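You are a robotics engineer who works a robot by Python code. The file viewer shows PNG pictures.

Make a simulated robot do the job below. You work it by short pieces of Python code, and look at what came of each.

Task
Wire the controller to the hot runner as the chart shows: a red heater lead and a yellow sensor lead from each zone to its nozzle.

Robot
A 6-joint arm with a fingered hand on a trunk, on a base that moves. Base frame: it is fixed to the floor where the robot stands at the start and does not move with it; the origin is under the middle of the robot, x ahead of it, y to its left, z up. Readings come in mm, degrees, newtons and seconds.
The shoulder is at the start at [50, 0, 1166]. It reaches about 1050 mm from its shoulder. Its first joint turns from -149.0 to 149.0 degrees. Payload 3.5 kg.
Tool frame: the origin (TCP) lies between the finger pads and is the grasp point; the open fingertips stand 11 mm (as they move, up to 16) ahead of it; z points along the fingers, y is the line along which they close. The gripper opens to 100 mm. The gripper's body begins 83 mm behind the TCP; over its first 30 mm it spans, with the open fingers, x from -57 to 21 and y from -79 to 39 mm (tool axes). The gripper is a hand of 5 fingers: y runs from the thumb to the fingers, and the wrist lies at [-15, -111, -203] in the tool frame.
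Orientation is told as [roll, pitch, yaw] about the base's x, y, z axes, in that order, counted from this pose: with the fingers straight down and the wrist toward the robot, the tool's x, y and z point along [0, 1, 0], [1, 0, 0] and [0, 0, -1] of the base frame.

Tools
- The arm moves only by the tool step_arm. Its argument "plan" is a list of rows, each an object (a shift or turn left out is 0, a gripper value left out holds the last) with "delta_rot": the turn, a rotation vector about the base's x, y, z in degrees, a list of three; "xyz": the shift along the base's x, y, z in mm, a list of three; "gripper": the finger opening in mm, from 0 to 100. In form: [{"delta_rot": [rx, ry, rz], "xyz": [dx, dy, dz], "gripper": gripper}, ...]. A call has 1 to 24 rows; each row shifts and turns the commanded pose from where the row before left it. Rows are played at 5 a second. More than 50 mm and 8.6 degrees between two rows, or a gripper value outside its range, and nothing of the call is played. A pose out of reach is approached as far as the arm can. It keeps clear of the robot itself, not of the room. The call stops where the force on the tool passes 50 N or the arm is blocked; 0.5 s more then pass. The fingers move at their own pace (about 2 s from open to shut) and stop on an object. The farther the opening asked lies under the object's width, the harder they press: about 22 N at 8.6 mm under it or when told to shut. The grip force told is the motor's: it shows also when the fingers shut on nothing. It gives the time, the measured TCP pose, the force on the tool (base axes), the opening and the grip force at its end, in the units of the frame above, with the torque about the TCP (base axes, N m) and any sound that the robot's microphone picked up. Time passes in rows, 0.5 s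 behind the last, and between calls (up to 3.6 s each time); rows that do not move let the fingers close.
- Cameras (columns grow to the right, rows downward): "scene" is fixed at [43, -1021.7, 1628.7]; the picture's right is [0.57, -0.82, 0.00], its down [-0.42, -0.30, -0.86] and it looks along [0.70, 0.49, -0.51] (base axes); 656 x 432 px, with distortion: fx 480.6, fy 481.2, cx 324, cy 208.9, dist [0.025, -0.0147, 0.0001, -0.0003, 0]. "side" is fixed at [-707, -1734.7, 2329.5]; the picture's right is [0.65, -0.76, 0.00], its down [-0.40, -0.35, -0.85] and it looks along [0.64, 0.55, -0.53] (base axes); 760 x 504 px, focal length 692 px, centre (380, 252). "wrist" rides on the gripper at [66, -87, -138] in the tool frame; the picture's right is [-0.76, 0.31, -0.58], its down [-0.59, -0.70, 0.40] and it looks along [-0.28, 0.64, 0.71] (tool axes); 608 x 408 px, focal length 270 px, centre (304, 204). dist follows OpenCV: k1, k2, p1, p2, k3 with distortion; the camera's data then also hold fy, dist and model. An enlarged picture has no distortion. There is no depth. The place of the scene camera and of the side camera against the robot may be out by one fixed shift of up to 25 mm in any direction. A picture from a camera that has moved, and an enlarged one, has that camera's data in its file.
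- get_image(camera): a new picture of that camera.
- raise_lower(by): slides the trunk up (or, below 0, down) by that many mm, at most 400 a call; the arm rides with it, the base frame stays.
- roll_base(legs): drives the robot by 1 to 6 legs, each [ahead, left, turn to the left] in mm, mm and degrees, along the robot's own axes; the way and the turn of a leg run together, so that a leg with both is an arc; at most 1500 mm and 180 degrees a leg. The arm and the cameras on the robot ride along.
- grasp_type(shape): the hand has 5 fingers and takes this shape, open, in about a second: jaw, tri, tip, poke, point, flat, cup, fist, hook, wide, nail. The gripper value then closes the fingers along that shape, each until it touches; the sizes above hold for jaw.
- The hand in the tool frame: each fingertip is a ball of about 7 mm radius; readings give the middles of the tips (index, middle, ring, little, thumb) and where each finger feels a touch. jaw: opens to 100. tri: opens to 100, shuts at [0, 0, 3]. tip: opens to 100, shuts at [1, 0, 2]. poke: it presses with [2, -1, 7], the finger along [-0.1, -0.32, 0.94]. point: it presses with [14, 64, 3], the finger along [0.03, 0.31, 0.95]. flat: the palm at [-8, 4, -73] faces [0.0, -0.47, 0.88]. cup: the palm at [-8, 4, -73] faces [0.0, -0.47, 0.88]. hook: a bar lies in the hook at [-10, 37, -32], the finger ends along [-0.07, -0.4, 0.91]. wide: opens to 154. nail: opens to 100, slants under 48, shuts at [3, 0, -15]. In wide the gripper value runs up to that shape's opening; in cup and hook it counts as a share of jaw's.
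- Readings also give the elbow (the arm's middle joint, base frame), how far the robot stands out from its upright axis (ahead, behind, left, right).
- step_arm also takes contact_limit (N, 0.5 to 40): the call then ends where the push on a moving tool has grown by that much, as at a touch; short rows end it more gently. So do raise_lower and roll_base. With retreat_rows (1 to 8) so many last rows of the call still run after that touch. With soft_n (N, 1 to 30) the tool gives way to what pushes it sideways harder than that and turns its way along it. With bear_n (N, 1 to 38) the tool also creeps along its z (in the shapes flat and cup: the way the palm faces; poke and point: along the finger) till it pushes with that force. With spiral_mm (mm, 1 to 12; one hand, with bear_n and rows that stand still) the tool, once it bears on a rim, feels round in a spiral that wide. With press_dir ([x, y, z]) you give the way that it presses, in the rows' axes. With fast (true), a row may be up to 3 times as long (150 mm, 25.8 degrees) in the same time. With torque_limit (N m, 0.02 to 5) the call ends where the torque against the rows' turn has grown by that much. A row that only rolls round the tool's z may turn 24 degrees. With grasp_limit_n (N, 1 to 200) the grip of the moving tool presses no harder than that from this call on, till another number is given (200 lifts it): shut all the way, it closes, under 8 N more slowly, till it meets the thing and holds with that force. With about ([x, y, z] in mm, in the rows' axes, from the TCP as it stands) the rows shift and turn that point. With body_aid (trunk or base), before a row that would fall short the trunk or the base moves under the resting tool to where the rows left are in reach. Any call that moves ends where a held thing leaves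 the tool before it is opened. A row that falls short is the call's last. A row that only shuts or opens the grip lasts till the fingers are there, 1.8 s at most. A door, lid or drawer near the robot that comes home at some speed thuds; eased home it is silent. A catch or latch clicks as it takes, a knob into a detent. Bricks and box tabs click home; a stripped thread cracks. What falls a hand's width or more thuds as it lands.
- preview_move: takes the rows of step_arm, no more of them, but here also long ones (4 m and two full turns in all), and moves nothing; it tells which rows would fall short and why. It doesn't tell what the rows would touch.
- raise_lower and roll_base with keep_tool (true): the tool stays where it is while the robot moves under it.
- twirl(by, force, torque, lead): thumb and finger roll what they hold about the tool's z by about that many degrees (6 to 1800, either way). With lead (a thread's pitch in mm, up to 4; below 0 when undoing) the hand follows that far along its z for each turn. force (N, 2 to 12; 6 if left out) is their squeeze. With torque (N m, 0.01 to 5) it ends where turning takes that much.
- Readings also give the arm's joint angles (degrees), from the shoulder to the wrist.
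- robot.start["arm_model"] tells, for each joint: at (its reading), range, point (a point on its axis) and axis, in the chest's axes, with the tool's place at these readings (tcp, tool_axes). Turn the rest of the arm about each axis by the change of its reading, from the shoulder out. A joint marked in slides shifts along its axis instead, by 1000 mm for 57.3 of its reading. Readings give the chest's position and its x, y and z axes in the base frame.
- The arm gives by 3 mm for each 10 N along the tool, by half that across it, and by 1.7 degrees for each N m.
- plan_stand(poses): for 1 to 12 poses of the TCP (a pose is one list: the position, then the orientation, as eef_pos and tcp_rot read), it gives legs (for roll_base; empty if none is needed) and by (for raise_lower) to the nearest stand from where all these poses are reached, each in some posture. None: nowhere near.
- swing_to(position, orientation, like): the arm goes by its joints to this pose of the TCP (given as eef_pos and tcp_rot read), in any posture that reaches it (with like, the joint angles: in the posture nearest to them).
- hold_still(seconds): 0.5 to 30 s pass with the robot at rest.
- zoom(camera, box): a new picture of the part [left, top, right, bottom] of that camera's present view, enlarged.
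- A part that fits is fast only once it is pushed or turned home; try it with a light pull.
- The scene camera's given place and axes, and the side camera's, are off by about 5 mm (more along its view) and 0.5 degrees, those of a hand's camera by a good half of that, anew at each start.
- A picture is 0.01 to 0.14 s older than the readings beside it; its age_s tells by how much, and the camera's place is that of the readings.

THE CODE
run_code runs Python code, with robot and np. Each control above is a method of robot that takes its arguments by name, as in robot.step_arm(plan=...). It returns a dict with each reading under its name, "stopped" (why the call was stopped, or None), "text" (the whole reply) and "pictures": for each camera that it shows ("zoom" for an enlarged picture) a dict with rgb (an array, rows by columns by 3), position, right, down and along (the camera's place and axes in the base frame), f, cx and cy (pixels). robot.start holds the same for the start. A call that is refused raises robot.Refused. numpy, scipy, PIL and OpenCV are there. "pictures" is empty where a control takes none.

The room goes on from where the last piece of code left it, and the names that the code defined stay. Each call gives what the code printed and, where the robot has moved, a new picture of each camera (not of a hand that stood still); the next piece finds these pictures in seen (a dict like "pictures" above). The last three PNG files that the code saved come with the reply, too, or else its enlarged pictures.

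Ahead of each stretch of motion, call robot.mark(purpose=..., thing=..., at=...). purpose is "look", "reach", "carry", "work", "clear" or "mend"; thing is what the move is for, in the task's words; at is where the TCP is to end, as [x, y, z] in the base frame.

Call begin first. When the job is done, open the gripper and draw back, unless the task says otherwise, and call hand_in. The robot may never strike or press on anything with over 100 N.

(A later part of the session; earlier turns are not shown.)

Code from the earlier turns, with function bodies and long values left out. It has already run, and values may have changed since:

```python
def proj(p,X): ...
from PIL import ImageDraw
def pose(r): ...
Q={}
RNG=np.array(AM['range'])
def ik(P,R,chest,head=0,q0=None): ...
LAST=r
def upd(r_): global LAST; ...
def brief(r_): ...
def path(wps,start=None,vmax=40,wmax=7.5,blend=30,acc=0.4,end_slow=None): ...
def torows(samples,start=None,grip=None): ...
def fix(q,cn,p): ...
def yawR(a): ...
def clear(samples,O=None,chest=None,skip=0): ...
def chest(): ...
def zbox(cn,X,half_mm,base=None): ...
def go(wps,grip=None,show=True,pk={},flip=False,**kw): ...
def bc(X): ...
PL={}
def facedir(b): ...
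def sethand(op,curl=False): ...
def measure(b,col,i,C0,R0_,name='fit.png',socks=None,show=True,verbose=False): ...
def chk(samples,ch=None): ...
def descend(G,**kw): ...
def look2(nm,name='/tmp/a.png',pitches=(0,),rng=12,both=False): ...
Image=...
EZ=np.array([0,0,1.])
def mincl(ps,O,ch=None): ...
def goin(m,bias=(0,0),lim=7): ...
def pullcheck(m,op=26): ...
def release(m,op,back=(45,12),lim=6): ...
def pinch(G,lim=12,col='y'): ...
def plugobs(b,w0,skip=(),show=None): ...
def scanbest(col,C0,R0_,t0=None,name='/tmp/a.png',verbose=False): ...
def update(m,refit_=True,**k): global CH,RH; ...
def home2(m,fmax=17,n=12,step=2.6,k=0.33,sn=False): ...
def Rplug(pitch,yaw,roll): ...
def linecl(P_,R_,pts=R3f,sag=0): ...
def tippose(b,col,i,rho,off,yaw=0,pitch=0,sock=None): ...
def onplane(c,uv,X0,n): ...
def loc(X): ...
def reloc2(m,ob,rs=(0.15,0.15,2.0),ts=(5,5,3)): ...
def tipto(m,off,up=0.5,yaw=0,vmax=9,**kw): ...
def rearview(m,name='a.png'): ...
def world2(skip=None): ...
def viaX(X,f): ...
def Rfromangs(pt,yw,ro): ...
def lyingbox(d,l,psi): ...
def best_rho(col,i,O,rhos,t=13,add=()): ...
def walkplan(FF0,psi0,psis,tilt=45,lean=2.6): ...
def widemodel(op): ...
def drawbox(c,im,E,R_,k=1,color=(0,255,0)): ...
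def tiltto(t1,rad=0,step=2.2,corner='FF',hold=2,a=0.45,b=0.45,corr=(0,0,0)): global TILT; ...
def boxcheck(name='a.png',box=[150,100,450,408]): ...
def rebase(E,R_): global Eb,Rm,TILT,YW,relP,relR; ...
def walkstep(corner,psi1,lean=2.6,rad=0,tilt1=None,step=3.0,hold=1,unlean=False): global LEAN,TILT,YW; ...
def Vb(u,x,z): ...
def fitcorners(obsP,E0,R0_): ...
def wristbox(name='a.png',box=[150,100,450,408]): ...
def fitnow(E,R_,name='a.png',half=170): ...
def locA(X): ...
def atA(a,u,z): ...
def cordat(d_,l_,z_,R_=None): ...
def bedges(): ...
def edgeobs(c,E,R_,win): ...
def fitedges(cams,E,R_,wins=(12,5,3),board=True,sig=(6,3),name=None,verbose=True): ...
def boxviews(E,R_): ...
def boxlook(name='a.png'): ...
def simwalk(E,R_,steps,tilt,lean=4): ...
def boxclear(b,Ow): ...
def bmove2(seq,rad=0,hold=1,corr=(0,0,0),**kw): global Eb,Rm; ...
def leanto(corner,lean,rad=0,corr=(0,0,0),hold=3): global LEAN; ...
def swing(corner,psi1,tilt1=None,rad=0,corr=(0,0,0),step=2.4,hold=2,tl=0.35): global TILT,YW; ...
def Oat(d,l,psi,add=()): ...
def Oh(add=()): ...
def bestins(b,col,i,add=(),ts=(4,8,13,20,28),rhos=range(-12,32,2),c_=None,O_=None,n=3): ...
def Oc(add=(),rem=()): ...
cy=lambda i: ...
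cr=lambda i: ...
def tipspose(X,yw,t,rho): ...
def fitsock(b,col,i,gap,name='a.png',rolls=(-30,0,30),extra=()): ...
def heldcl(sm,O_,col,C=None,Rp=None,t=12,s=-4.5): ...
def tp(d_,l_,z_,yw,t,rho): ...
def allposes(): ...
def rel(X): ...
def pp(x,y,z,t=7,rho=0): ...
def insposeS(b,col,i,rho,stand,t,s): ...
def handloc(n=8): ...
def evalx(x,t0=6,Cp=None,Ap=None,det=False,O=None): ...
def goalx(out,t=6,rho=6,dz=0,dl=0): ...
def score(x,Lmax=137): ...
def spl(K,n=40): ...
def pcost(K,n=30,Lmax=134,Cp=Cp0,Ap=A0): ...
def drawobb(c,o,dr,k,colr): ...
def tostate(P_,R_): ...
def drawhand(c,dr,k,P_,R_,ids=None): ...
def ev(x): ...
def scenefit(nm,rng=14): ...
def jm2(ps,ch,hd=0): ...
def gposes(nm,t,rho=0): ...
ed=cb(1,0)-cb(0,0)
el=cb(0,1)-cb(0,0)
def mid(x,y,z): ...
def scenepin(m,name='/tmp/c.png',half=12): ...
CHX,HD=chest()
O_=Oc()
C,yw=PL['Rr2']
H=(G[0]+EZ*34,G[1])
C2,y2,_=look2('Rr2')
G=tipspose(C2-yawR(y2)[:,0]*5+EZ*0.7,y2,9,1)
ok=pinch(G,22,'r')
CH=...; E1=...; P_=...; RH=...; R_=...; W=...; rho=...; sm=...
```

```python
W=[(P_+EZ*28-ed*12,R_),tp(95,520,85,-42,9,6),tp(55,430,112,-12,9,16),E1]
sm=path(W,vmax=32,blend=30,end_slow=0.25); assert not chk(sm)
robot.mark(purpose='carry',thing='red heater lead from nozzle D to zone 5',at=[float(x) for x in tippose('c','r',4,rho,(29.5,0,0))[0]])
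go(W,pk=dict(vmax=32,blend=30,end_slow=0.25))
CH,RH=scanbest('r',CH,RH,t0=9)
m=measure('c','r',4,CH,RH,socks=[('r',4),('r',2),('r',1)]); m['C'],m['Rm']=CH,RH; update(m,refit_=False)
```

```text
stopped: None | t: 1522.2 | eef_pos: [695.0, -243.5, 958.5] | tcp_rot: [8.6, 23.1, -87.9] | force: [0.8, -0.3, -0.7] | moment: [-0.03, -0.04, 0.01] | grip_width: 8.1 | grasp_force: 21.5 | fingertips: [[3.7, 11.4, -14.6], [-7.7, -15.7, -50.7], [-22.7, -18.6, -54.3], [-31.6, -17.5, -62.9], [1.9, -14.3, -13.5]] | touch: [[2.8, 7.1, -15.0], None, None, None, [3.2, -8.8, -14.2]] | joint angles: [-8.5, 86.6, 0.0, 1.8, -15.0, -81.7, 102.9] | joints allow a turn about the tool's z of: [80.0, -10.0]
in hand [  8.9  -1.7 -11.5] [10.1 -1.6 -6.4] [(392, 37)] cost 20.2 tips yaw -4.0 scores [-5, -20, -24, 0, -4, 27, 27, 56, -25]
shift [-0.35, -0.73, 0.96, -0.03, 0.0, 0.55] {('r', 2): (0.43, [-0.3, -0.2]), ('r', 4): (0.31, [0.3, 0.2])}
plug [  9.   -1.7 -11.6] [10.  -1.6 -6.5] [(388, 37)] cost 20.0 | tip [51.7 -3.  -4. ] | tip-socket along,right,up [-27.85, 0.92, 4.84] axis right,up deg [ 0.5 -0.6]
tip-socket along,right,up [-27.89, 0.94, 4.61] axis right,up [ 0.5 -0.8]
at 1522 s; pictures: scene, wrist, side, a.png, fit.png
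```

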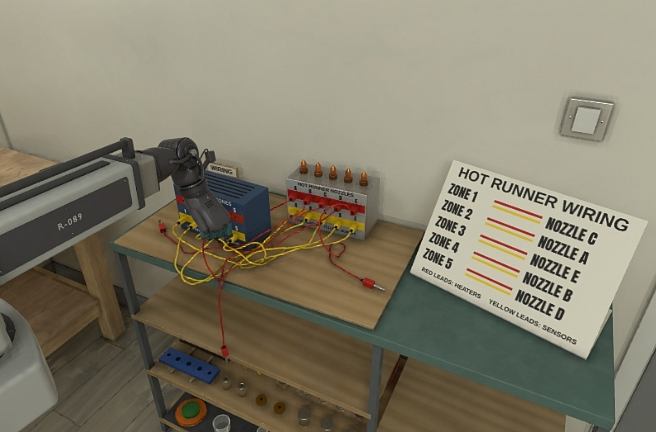

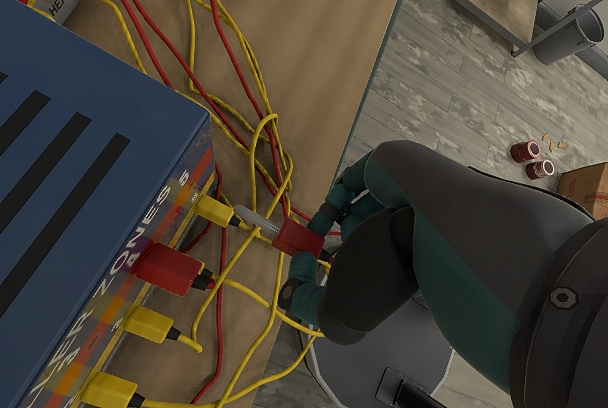

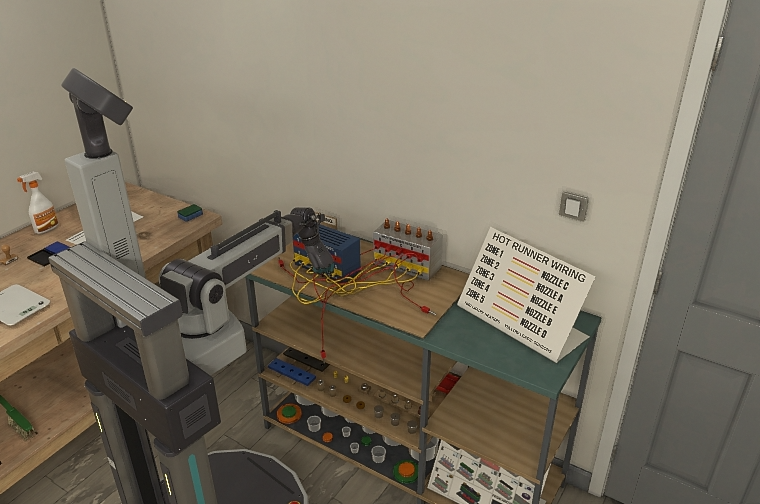

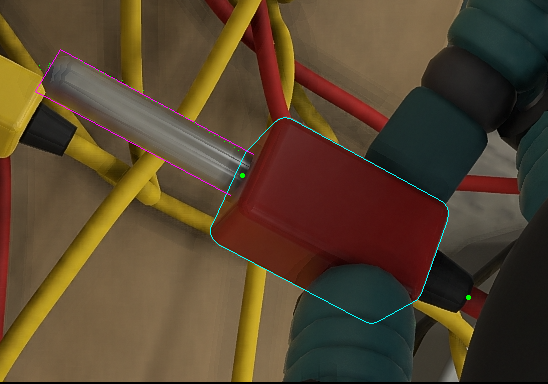

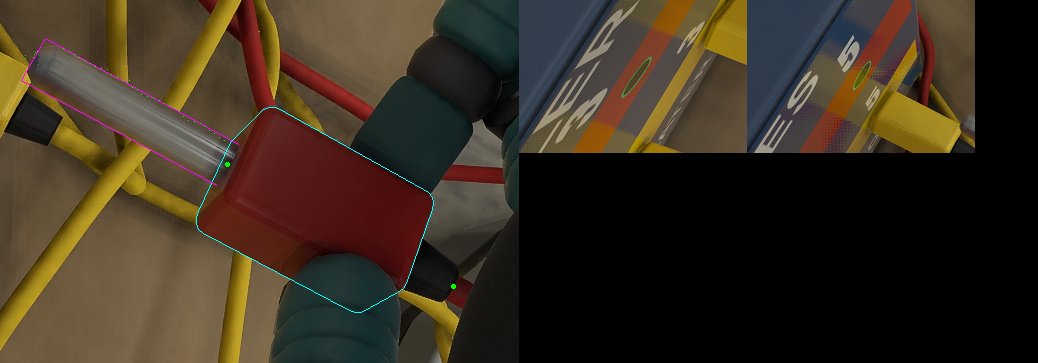

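```python
tipto(m,(-5,0,0.5)); update(m,refit_=False); scenepin(m)
```

```text
[-0.1, -0.9, 0.1] None
tip-socket along,right,up [-3.0, -1.6, 0.97] axis right,up [-0.1  0.1]
sock,tip,base [array([565., 289.]), array([504., 291.]), array([143., 550.])] px per mm along,right,up [array([12. , -8.6]), array([14.5,  5.1]), array([ -1.8, -15.7])]
at 1524 s; pictures: scene, wrist, side, c.png
```

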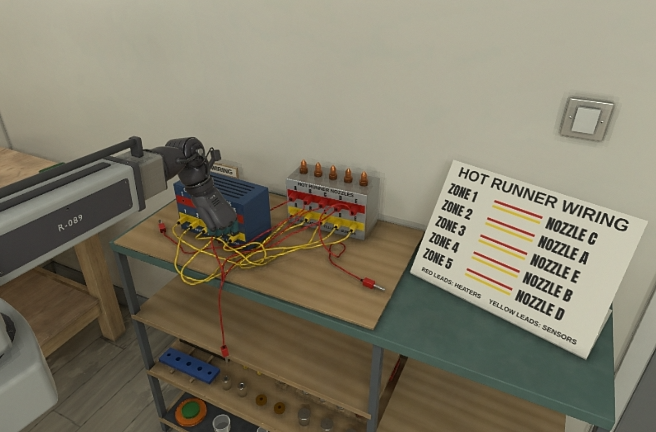

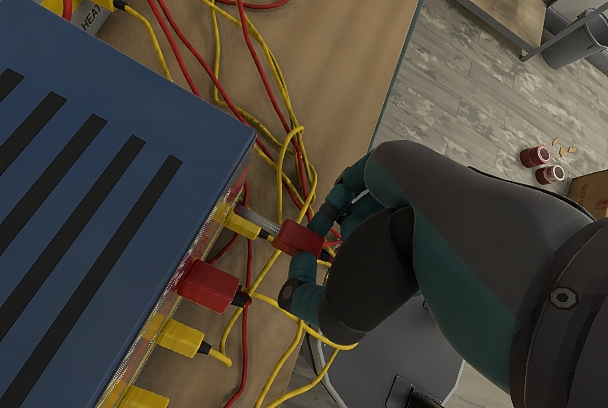

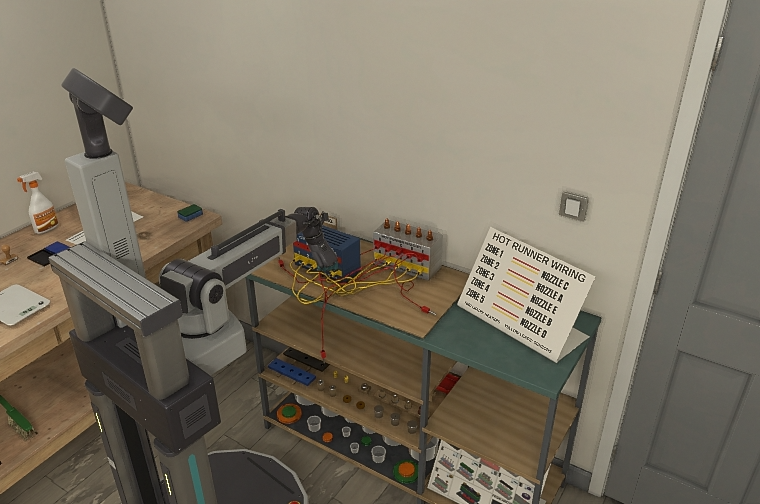

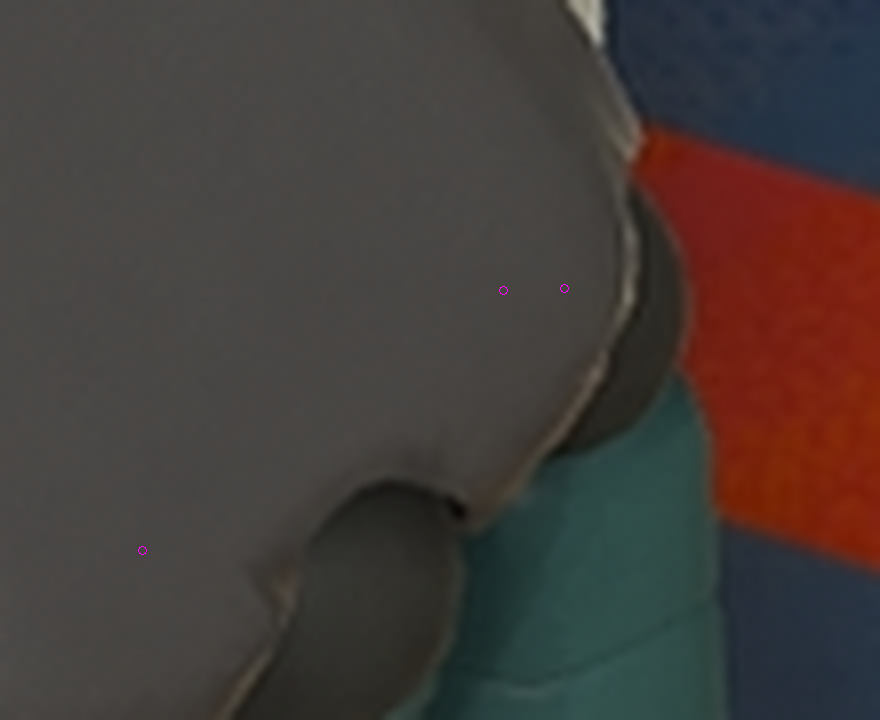

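```python
robot.mark(purpose='work',thing='red heater plug into zone 5',at=[float(x) for x in tippose('c','r',4,rho,(29.5,0,0))[0]])
r,dp=goin(m,bias=(0,0.5))
if dp>8:
    sn=home2(m,fmax=16); print(sn)
```

```text
depth 15.5 [-4.5, 0.4, -0.3] None None
depth 18.9 F along,right,up [-4.6, -0.5, 0.0] [0.0, -0.05, -0.01] None
depth 21.4 F along,right,up [-8.9, -0.5, -0.8] [-0.01, -0.08, -0.05] None
depth 24.5 F along,right,up [-13.7, -0.9, 1.0] [0.0, -0.16, -0.11] None
depth 27.0 F along,right,up [-10.2, -0.5, 0.5] [0.03, -0.13, -0.09] None
depth 30.0 F along,right,up [-10.3, -1.9, 0.6] [-0.03, -0.12, -0.04] None
depth 32.3 F along,right,up [-9.2, 0.3, -0.6] [0.05, -0.09, -0.07] None
depth 33.8 F along,right,up [-10.7, -0.2, -1.5] [0.0, -0.13, -0.1] snap
depth 35.6 F along,right,up [-17.3, 0.9, 1.4] [0.02, -0.2, -0.15] None
True
at 1530 s; pictures: scene, wrist, side
```

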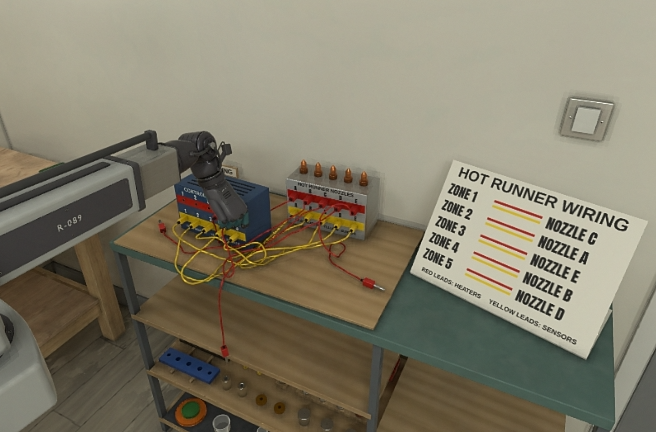

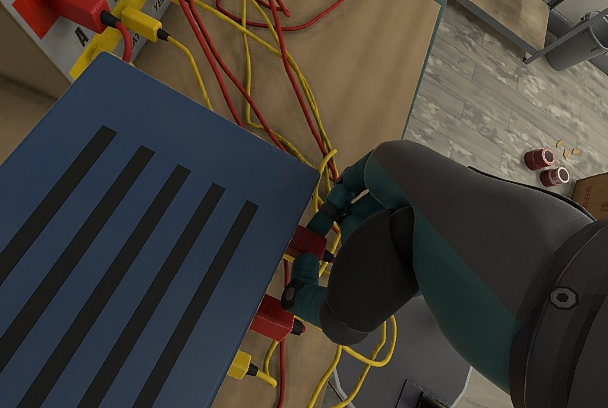

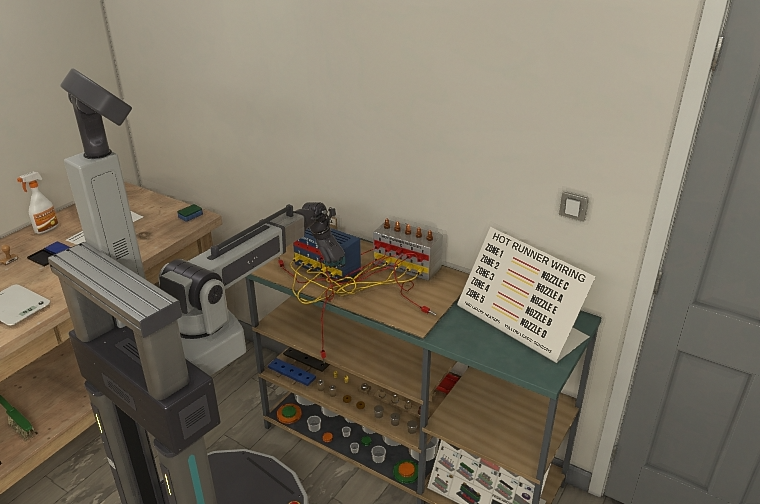

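```python
f2=pullcheck(m)
if f2>1.5:
    release(m,24,back=(52,16))
    w0=robot.get_image(camera='wrist')['pictures']['wrist']; o=plugobs('c',w0,show='/tmp/a.png')
print(LAST.keys())
```

```text
pull 3.5 depth 35.6 -> 30.2 [3.4, 1.0, -0.2] None
back [699.1, -243.5, 967.7] [0.5, -0.5, -0.8] None
('r', 3) off along,right,up [0.59, -0.02, 2.74] roll -40 [(620, 0)] 27.8
('r', 4) off along,right,up [1.38, 0.09, 0.28] roll 18 [(577, 0)] 12.4
('y', 1) off along,right,up [-0.74, -2.39, 0.1] roll -19 [(362, 0)] 11.3
('y', 2) off along,right,up [-0.34, -0.63, 3.37] roll 60 [(494, 0)] 138.3
('y', 3) off along,right,up [0.31, -0.5, -0.01] roll 1 [(64, 0)] 1.7
('y', 4) off along,right,up [1.16, -0.27, 0.02] roll 30 [(249, 0)] 9.8
dict_keys(['stopped', 'text', 't', 'eef_pos', 'tcp_rot', 'force', 'moment', 'grip_width', 'grasp_force', 'shape', 'fingertips', 'joint angles', 'elbow', "joints allow a turn about the tool's z of", 'trunk travel left (down, up)', 'robot x, y, heading', 'stands out', 'chest position', 'chest axes', 'pictures'])
at 1535 s; pictures: scene, wrist, side, a.png
```

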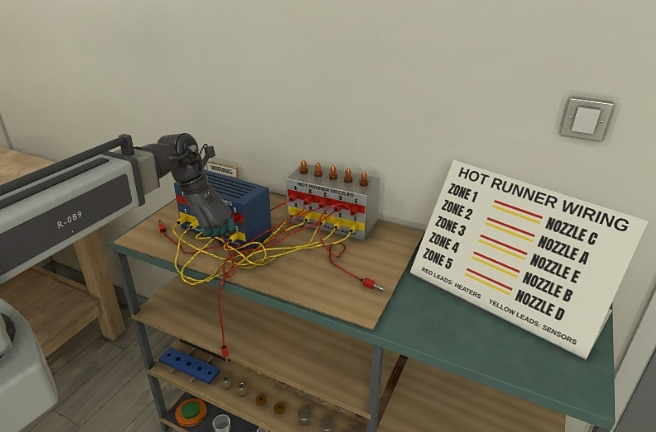

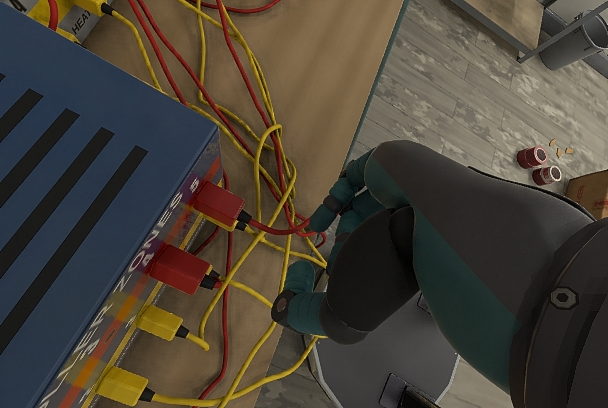

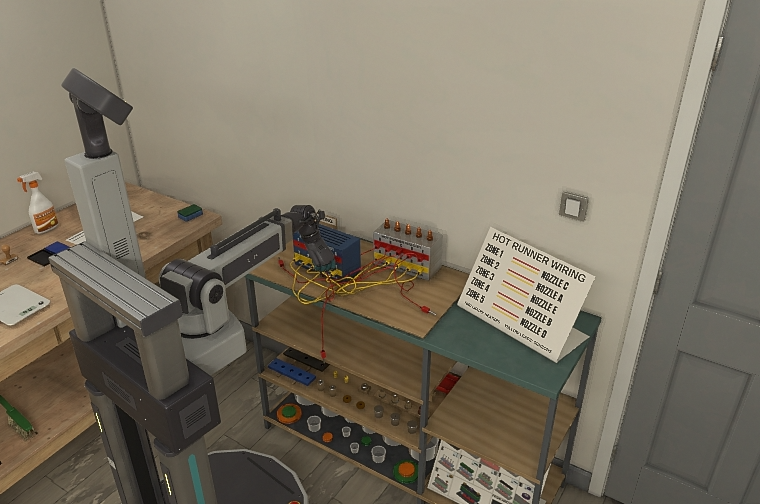

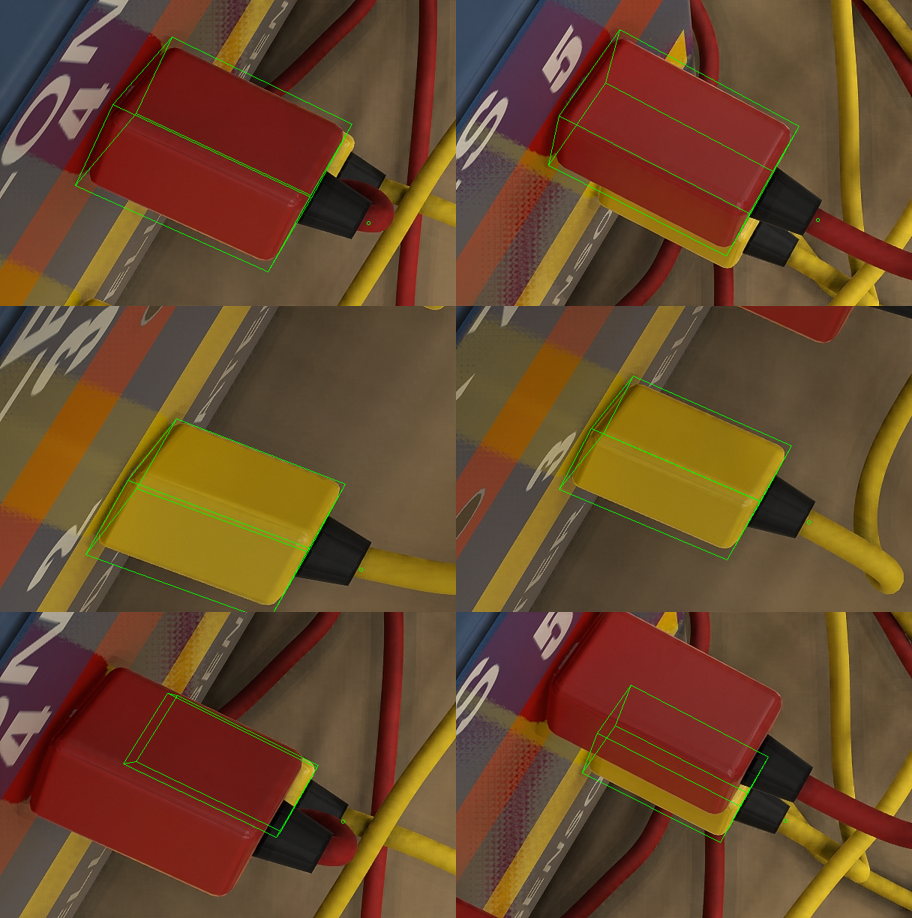

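```python
sethand(26); C_,y_,im=scenefit('Rr5'); PL['Rr5']=(C_,y_)
print(LAST['stands out'],LAST['robot x, y, heading'],chest())
for rh in (1,3,5,7):
    G=tipspose(np.array(C_)-yawR(y_)[:,0]*5+EZ*1.0,y_,10,rh); print(rh,clear([G],Oc()),[jm2([G,(G[0]+EZ*34,G[1])],(x,-300,1214),HD) for x in (140,150,160)])
sethand(16,True); O_=Oc()
for rho in (-30,-26,-22,-18,-14,-10,-6):
    ps=[insposeS('c','r',2,rho,st,9,-4.5) for st in (60,30,0)]
    print(rho,clear(ps,O_),[jm2(ps,(x,-300,1214),HD) for x in (140,150,160)])
sethand(26)
```

```text
Rr5 [135. 707.] -87 -> [134.7 707. ] -88.7 [(191, 37)]
[661.0, 344.0, 310.0, 310.0] [92.3, -304.5, 0.6] (array([  95.1, -302. , 1213. ]), np.float64(0.555751631490544))
1 {'h': (27.9, 0, 15), 'board': (2.1, 0, 3)} [-2, 0, 2]
3 {'h': (33.9, 0, 15), 'board': (1.4, 0, 3)} [0, 2, 4]
5 {'board': (0.7, 0, 3)} [1, 4, 6]
7 {'board': (-0.0, 0, 3)} [3, 6, 7]
-30 {'c': (11.7, 2, 3), 'cy2': (35.2, 2, 0), 'cy2b': (38.9, 2, 0), 'cr3': (17.4, 2, 3), 'cr3b': (22.9, 2, 3), 'cy1': (28.3, 2, 1), 'cy1b': (30.7, 2, 1)} [9, 8, 8]
-26 {'c': (11.7, 2, 3), 'cy2': (36.2, 2, 0), 'cy2b': (39.9, 2, 0), 'cr3': (16.2, 2, 3), 'cr3b': (22.2, 2, 3), 'cy1': (31.2, 2, 1), 'cy1b': (33.7, 2, 1)} [11, 10, 10]
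-22 {'c': (11.7, 2, 3), 'cy2': (37.2, 2, 0), 'cr3': (15.0, 2, 3), 'cr3b': (21.1, 2, 3), 'cy1': (34.2, 2, 1), 'cy1b': (36.6, 2, 1)} [13, 12, 12]
-18 {'c': (11.6, 2, 3), 'cy2': (38.2, 2, 0), 'cr3': (13.9, 2, 3), 'cr3b': (20.0, 2, 3), 'cy1': (37.2, 2, 1), 'cy1b': (39.6, 2, 1)} [14, 14, 12]
-14 {'c': (11.6, 2, 3), 'cy2': (39.3, 2, 0), 'cr3': (12.2, 2, 3), 'cr3b': (18.7, 2, 3)} [14, 12, 9]
-10 {'c': (11.6, 2, 3), 'cr3': (10.5, 2, 3), 'cr3b': (17.1, 2, 3)} [12, 10, 7]
-6 {'c': (11.6, 2, 3), 'cr3': (9.0, 2, 3), 'cr3b': (15.5, 2, 6)} [10, 8, 5]
at 1535 s; pictures: 3630_zoom.png
```

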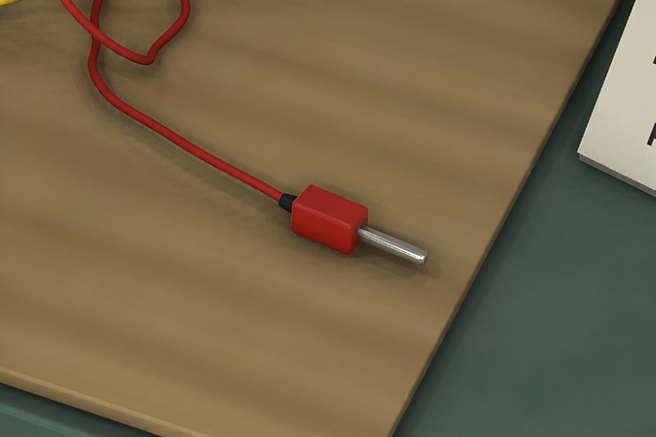

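```python
C,yw=PL['Rr5']; G=tipspose(np.array(C)-yawR(yw)[:,0]*5+EZ*1.2,yw,10,5); H=(G[0]+EZ*34,G[1]); dx=yawR(HD)[:,0]*62
P_,R_=pose(LAST)
W=[(P_+EZ*14+el*30,R_),tp(40,480,115,-25,9,14),tp(62,630,75,-68,10,7),(H[0]-dx,H[1])]
sm=path(W,vmax=42,blend=35,end_slow=0.3); print(len(sm),chk(sm),clear(sm,Oc()),jm2(sm,CHX,HD))
assert not chk(sm) and mincl(sm,Oc())[0]>12
robot.mark(purpose='reach',thing='red heater lead of nozzle E, free plug',at=[float(x) for x in G[0]])
go(W,26,pk=dict(vmax=42,blend=35,end_slow=0.3))
r=upd(robot.roll_base(legs=[[62,0,0]])); brief(r); CHX,HD=chest(); print(CHX,HD)
C2,y2,_=look2('Rr5')
```

```text
16 [] {'board': (34.9, 15, 3), 'cr4b': (38.8, 0, 0)} 6
stopped: None | t: 1538.9 | eef_pos: [789.9, -596.8, 888.2] | tcp_rot: [10.0, 5.3, -179.0] | force: [0.9, -0.6, 0.4] | moment: [0.0, -0.01, -0.01] | grip_width: 26.1 | grasp_force: 0.2 | fingertips: [[2.9, 19.9, -14.0], [-8.9, -12.1, -31.1], [-24.4, -16.0, -41.5], [-32.8, -15.6, -48.3], [2.5, -20.5, -14.7]] | joint angles: [18.8, 81.3, 0.0, 17.5, -18.8, -108.6, 162.6] | joints allow a turn about the tool's z of: [10.0, -330.0]
stopped: None | t: 1540.2 | eef_pos: [851.5, -596.7, 889.4] | tcp_rot: [10.0, 5.3, -178.9] | force: [-0.2, -0.8, -0.8] | moment: [0.02, -0.01, 0.03] | grip_width: 26.1 | grasp_force: 0.1 | fingertips: [[2.9, 19.9, -14.0], [-8.9, -12.1, -31.1], [-24.4, -16.0, -41.5], [-32.8, -15.6, -48.3], [2.5, -20.5, -14.7]] | joint angles: [18.8, 81.3, 0.0, 17.5, -18.9, -108.6, 162.6]
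[ 155.3 -302.2 1214.5] 0.555751631490544
Rr5 was [ 848.8 -600.8] -88.7 now [ 850.7 -598.8  868.3] pitch,yaw,roll [  0.  -88.8   0.8] [(364, 34)] 32.3
at 1540 s; pictures: scene, wrist, side, a.png
```

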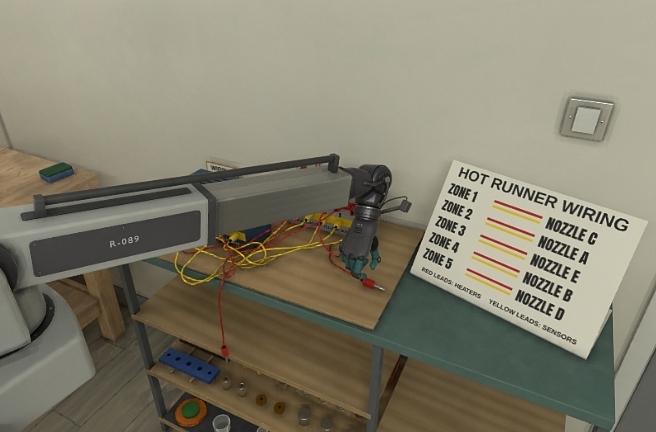

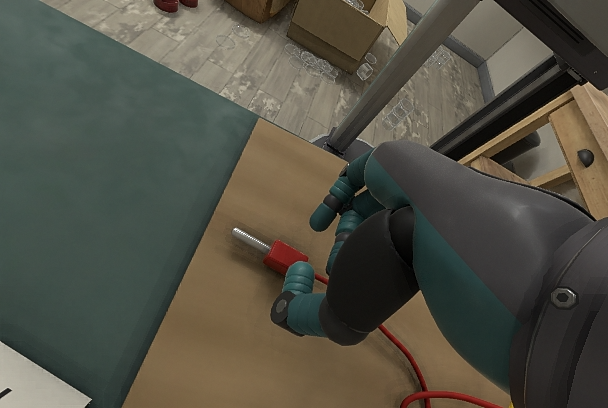

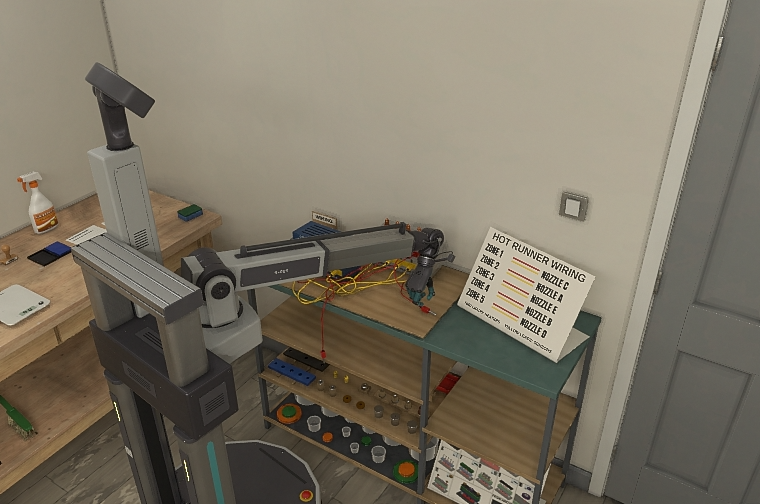

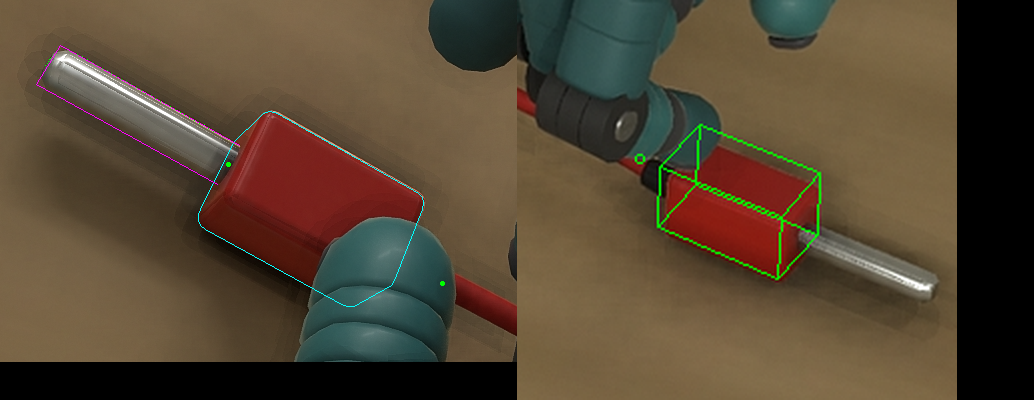

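```python
G=tipspose(C2-yawR(y2)[:,0]*5+EZ*0.8,y2,10,4.5); print(jm2([G],CHX,HD))
descend(G); ok=pinch(G,22,'r'); print(ok)
sethand(16,True)
if ok:
    del PL['Rr5']; CH,RH=scanbest('r',np.array([8,-1,-13.]),Rplug(10,-2,-4),t0=10)
    P_,R_=pose(LAST); rho=-16
    E1=tippose('c','r',2,rho,(-28,0,8))
    W=[(P_+EZ*30-ed*8,R_),tp(90,610,90,-62,10,2),tp(45,470,140,-25,10,-6),tp(28,340,140,-4,10,-12),(E1[0]+EZ*8+el*15,E1[1]),E1]
    sm=path(W,vmax=34,blend=30,end_slow=0.25); print(len(sm),chk(sm),clear(sm,Oc()),heldcl(sm,Oc(),'r',CH,RH),jm2(sm,CHX,HD),bc(E1[0]))
```

```text
4
down [852.0, -593.5, 854.5] [0.1, -0.6, 2.8] [[-1.7, 19.5, -6.8], None, None, None, None] None
err [-1.   0.7  0.1]
closed 9.4 [-1.3, -0.9, 0.1] [[3.9, 8.6, -15.3], None, None, None, [2.6, -7.8, -13.7]] [3.9, 11.5, -16.4] [3.4, -12.9, -15.4]
True
in hand [  8.6  -1.6 -14. ] [10.  -1.3 -6.9] [(440, 37)] cost 8.9 tips yaw -1.2 scores [38, 20, 3, -26, -44, -27, 1, 22, -44]
19 [] {'board': (11.5, 0, 3), 'cr3b': (37.5, 16, 3), 'cr4b': (39.8, 12, 1)} (10.1, 'board', 0) 2 [ 43.2 250.4]
at 1543 s; pictures: scene, wrist, side, a.png
```

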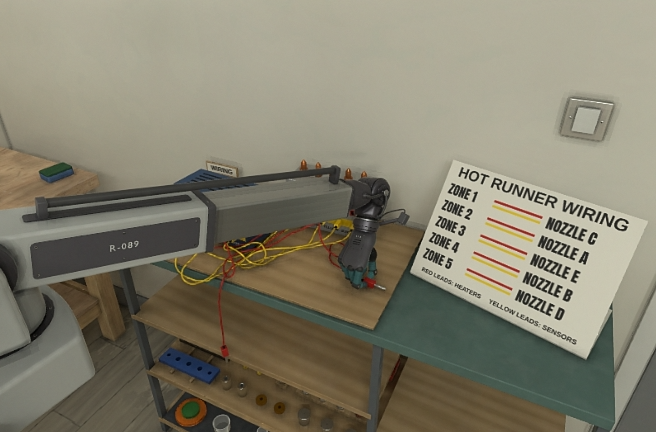

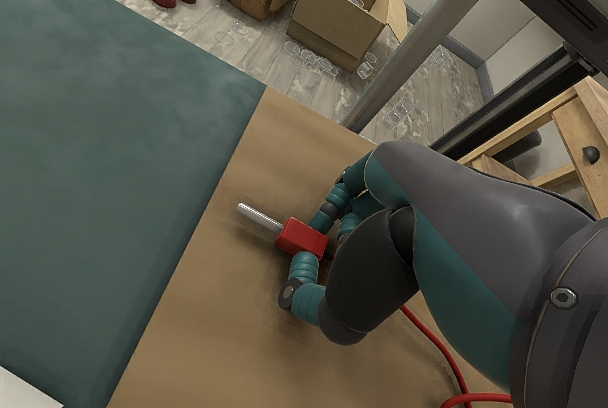

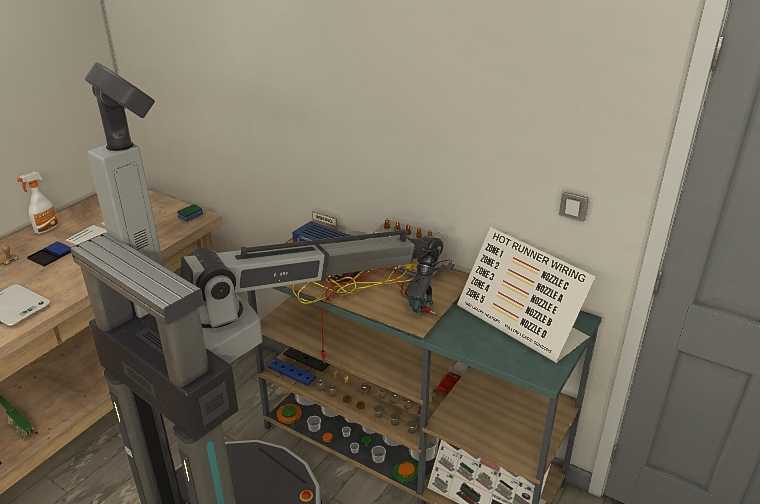

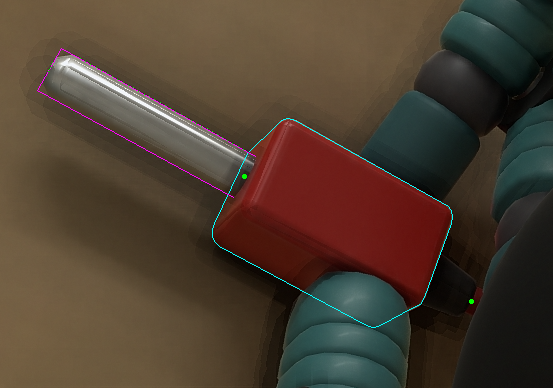

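```python
W=[(P_+EZ*30-ed*8,R_),tp(90,610,90,-62,10,2),tp(55,470,135,-28,10,-10),tp(38,340,138,-6,10,-17),(E1[0]+EZ*8+el*15,E1[1]),E1]
sm=path(W,vmax=34,blend=30,end_slow=0.25); print(len(sm),chk(sm),clear(sm,Oc()),heldcl(sm,Oc(),'r',CH,RH),[jm2([p],CHX,HD) for p in sm])
```

```text
19 [] {'board': (11.3, 0, 3), 'cr3b': (35.3, 15, 0), 'cr4': (30.4, 12, 1), 'cr4b': (27.3, 12, 1)} (9.9, 'board', 0) [6, 6, 6, 7, 8, 9, 9, 10, 10, 10, 11, 12, 11, 8, 7, 8, 9, 10, 12]
at 1543 s; pictures: none, as the robot has not moved
```

```python
robot.mark(purpose='carry',thing='red heater lead from nozzle E to zone 3',at=[float(x) for x in tippose('c','r',2,rho,(29.5,0,0))[0]])
rows=torows(sm)
r=upd(robot.step_arm(plan=rows[:13])); brief(r)
if not r['stopped'] and np.linalg.norm(r['force'])<3:
    r=upd(robot.step_arm(plan=rows[13:],contact_limit=5)); brief(r)
    if not r['stopped']:
        CH,RH=scanbest('r',CH,RH,t0=10)
        m=measure('c','r',2,CH,RH,socks=[('r',2),('r',1),('r',0)]); m['C'],m['Rm']=CH,RH; update(m,refit_=False)
```

```text
stopped: None | t: 1546.6 | eef_pos: [707.3, -304.6, 985.2] | tcp_rot: [10.6, -14.9, -104.4] | force: [0.0, -0.9, -0.5] | moment: [-0.02, -0.02, -0.01] | grip_width: 8.9 | grasp_force: 22.0 | fingertips: [[3.9, 10.9, -15.5], [-8.1, -15.9, -48.0], [-23.5, -19.6, -53.3], [-32.5, -16.8, -63.1], [3.4, -12.9, -15.4]] | touch: [[2.8, 8.1, -16.0], None, None, None, [1.8, -8.6, -13.3]] | joint angles: [-17.7, 82.6, 0.0, 2.5, -49.2, -102.6, 122.4] | joints allow a turn about the tool's z of: [30.0, -20.0]
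stopped: None | t: 1553.6 | eef_pos: [688.7, -163.4, 955.2] | tcp_rot: [10.3, -16.3, -86.7] | force: [0.2, 0.4, 0.1] | moment: [-0.02, 0.01, -0.03] | grip_width: 8.5 | grasp_force: 21.9 | fingertips: [[4.5, 12.1, -15.1], [-8.3, -14.6, -49.5], [-23.0, -20.3, -55.5], [-32.5, -16.8, -63.1], [3.8, -12.1, -15.3]] | touch: [[3.6, 8.4, -13.8], None, None, None, [2.8, -8.4, -13.2]] | joint angles: [-34.3, 79.0, 0.0, 2.7, -50.1, -100.3, 123.9] | joints allow a turn about the tool's z of: [40.0, -20.0]
in hand [  9.6  -0.5 -13.6] [ 8.2 -0.5 -5. ] [(378, 28)] cost 15.5 tips yaw -1.7 scores [26, 14, -2, -21, -29, -18, 4, 19, -28]
shift [0.22, -1.23, 1.85, -0.14, -0.01, 0.53] {('r', 0): (0.48, [-0.3, 0.0]), ('r', 1): (0.41, [0.3, -0.8]), ('r', 2): (0.64, [0.0, 1.2])}
plug [  9.5  -0.4 -13.4] [ 7.7 -0.8 -4.6] [(379, 29)] cost 13.9 | tip [52.6 -1.  -7.6] | tip-socket along,right,up [-26.8, 1.76, 9.09] axis right,up deg [-0.2  2.3]
tip-socket along,right,up [-26.72, 1.96, 8.91] axis right,up [0.3 1.9]
at 1554 s; pictures: scene, wrist, side, a.png, fit.png
```

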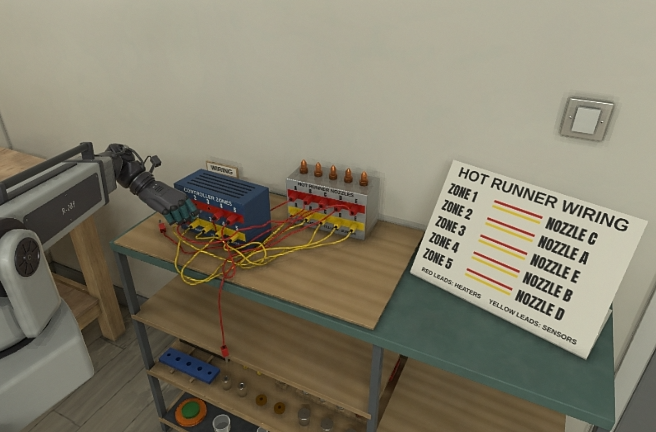

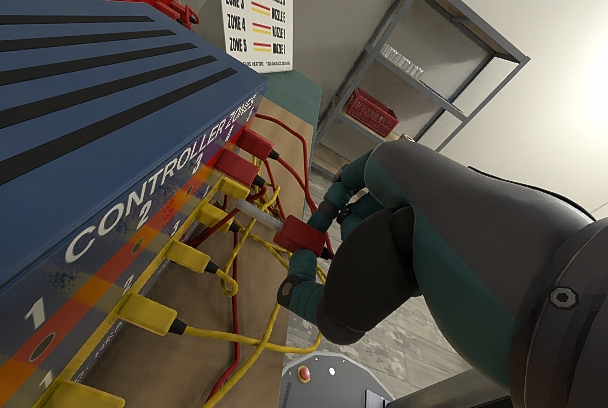

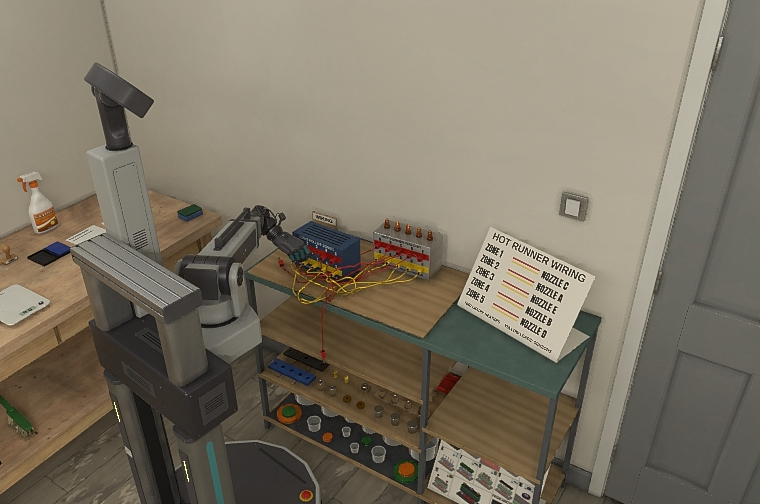

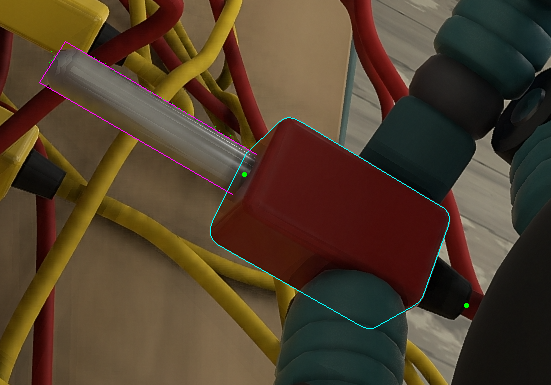

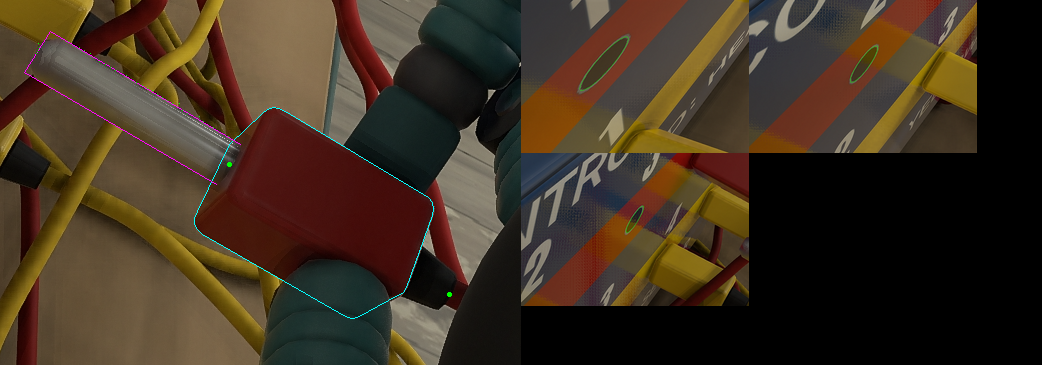

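```python
tipto(m,(-5,0,0)); update(m,refit_=False); scenepin(m)
sethand(16,True); print(clear([(m['P']+facedir('c')*35,m['R'])],Oc()))
```

```text
[0.3, -1.0, 0.1] None
tip-socket along,right,up [-6.33, 0.65, -0.21] axis right,up [-0.1  0.6]
sock,tip,base [array([568., 284.]), array([499., 342.]), array([126., 591.])] px per mm along,right,up [array([12.4, -8.1]), array([13.7,  4.8]), array([ -2.2, -15.4])]
{'c': (13.6, 0, 3), 'cy2': (39.7, 0, 0), 'cr3': (11.4, 0, 3), 'cr3b': (17.1, 0, 3)}
at 1555 s; pictures: scene, wrist, side, c.png
```

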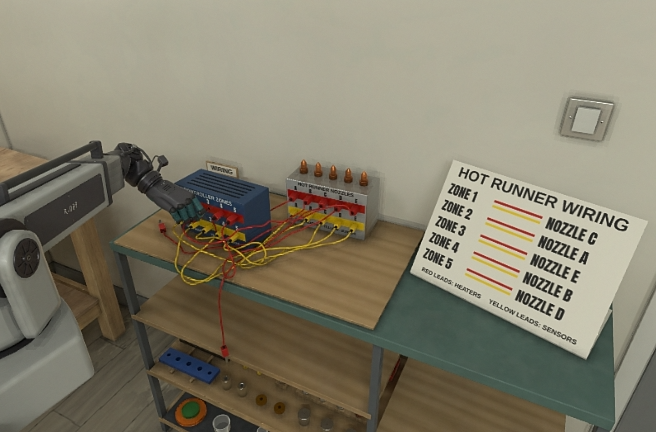

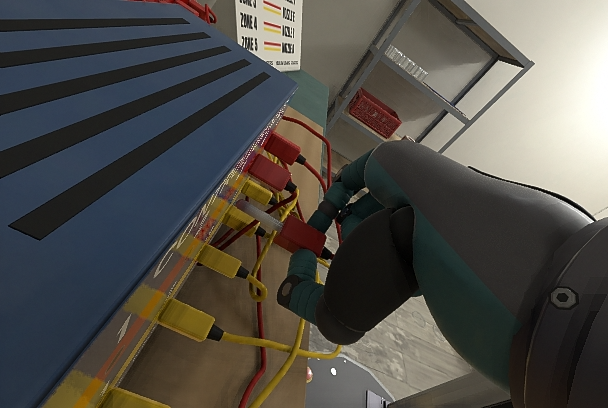

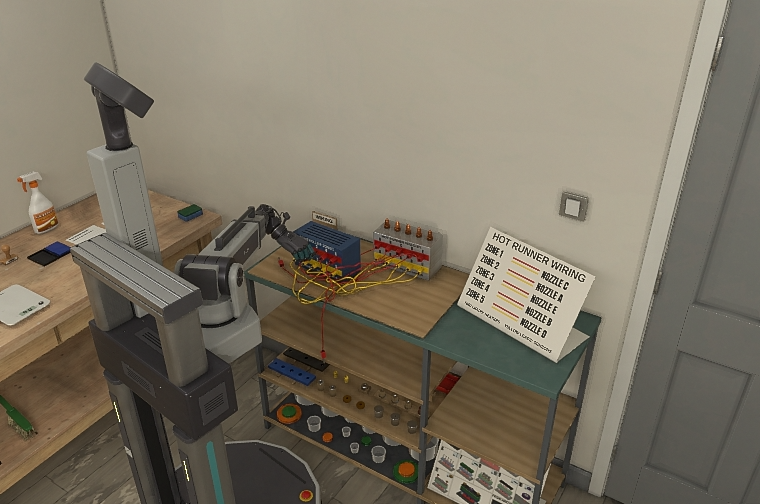

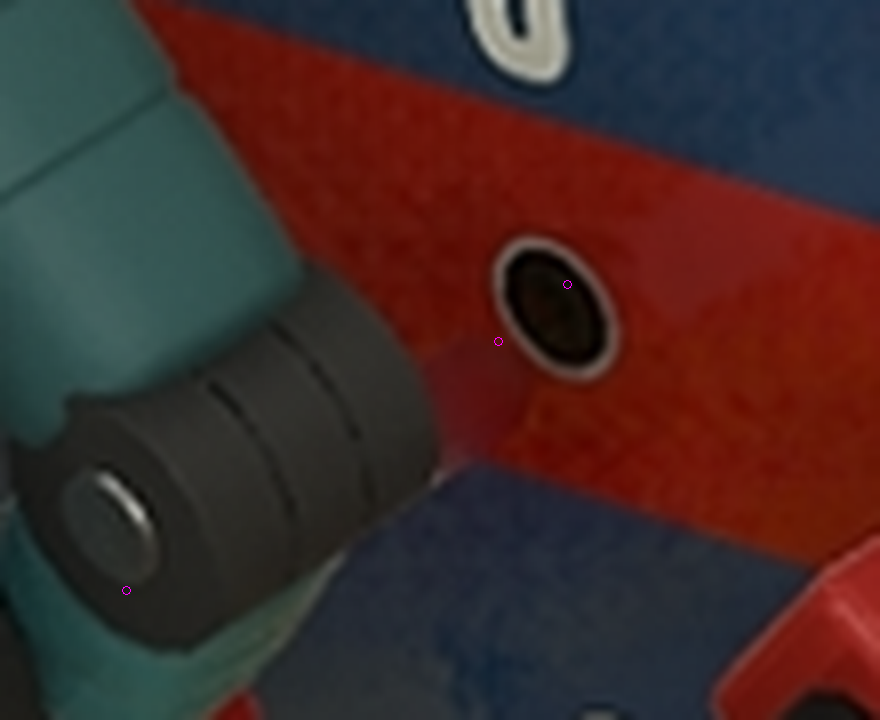

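```python
acc=[]
for k_ in range(8):
    c=fix(Q,'scene',zbox('scene',m['sock']-facedir('c')*8,20)); acc.append(np.asarray(c['rgb']).astype(float))
a=np.mean(acc,0); u,v=proj(c,m['sock']); k=12; u0,v0=int(u)-35,int(v)-20
cr=a[v0:v0+50,u0:u0+65]; e=np.clip((cr-[40,0,0])*[2.5,5,5],0,255).astype(np.uint8)
im=Image.fromarray(e).resize((65*k,50*k),Image.LANCZOS); dr=ImageDraw.Draw(im); tipw=m['P']+m['R']@m['tip']
for X_ in (m['sock'],tipw,tipw-m['A']*5):
    p=(proj(c,X_)-[u0,v0]+0.5)*k; dr.ellipse([p[0]-4,p[1]-4,p[0]+4,p[1]+4],outline=(255,255,255)); print(p)
im.save('/tmp/a.png')
```

```text
[431.5 246.6]
[327.8 333. ]
[234.5 395.3]
at 1555 s; pictures: a.png
```

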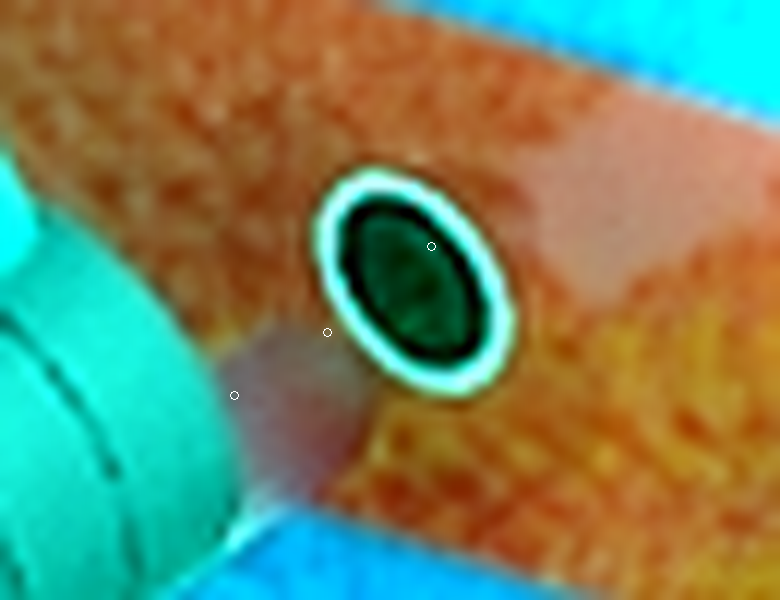

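```python
robot.mark(purpose='work',thing='red heater plug into zone 3',at=[float(x) for x in tippose('c','r',2,rho,(29.5,0,0))[0]])
r,dp=goin(m)
sn=False
if dp>8:
    sn=home2(m,fmax=16); print(sn)
if sn:
    f2=pullcheck(m)
    if f2>1.5:
        release(m,26,back=(52,20))
        w0=robot.get_image(camera='wrist')['pictures']['wrist']; o=plugobs('c',w0,show='/tmp/a.png')
```

```text
depth 16.3 [-4.7, -1.2, 0.1] None None
depth 19.4 F along,right,up [-10.1, 0.3, -0.4] [-0.01, -0.15, 0.01] None
depth 22.2 F along,right,up [-12.0, -0.6, 1.0] [-0.03, -0.17, 0.02] None
depth 23.7 F along,right,up [-10.8, -1.1, 1.0] [-0.01, -0.17, 0.02] None
depth 28.0 F along,right,up [-8.8, 0.6, 1.0] [0.03, -0.14, 0.04] None
depth 28.7 F along,right,up [-9.2, 0.4, 0.9] [0.0, -0.15, 0.02] snap
depth 30.5 F along,right,up [-13.2, -0.3, -0.6] [-0.03, -0.18, 0.02] None
depth 31.0 F along,right,up [-15.1, -0.8, 0.5] [-0.02, -0.2, 0.01] None
True
pull -0.5 depth 31.0 -> 27.2 [-0.6, 1.4, -0.3] None
at 1562 s; pictures: scene, wrist, side
```

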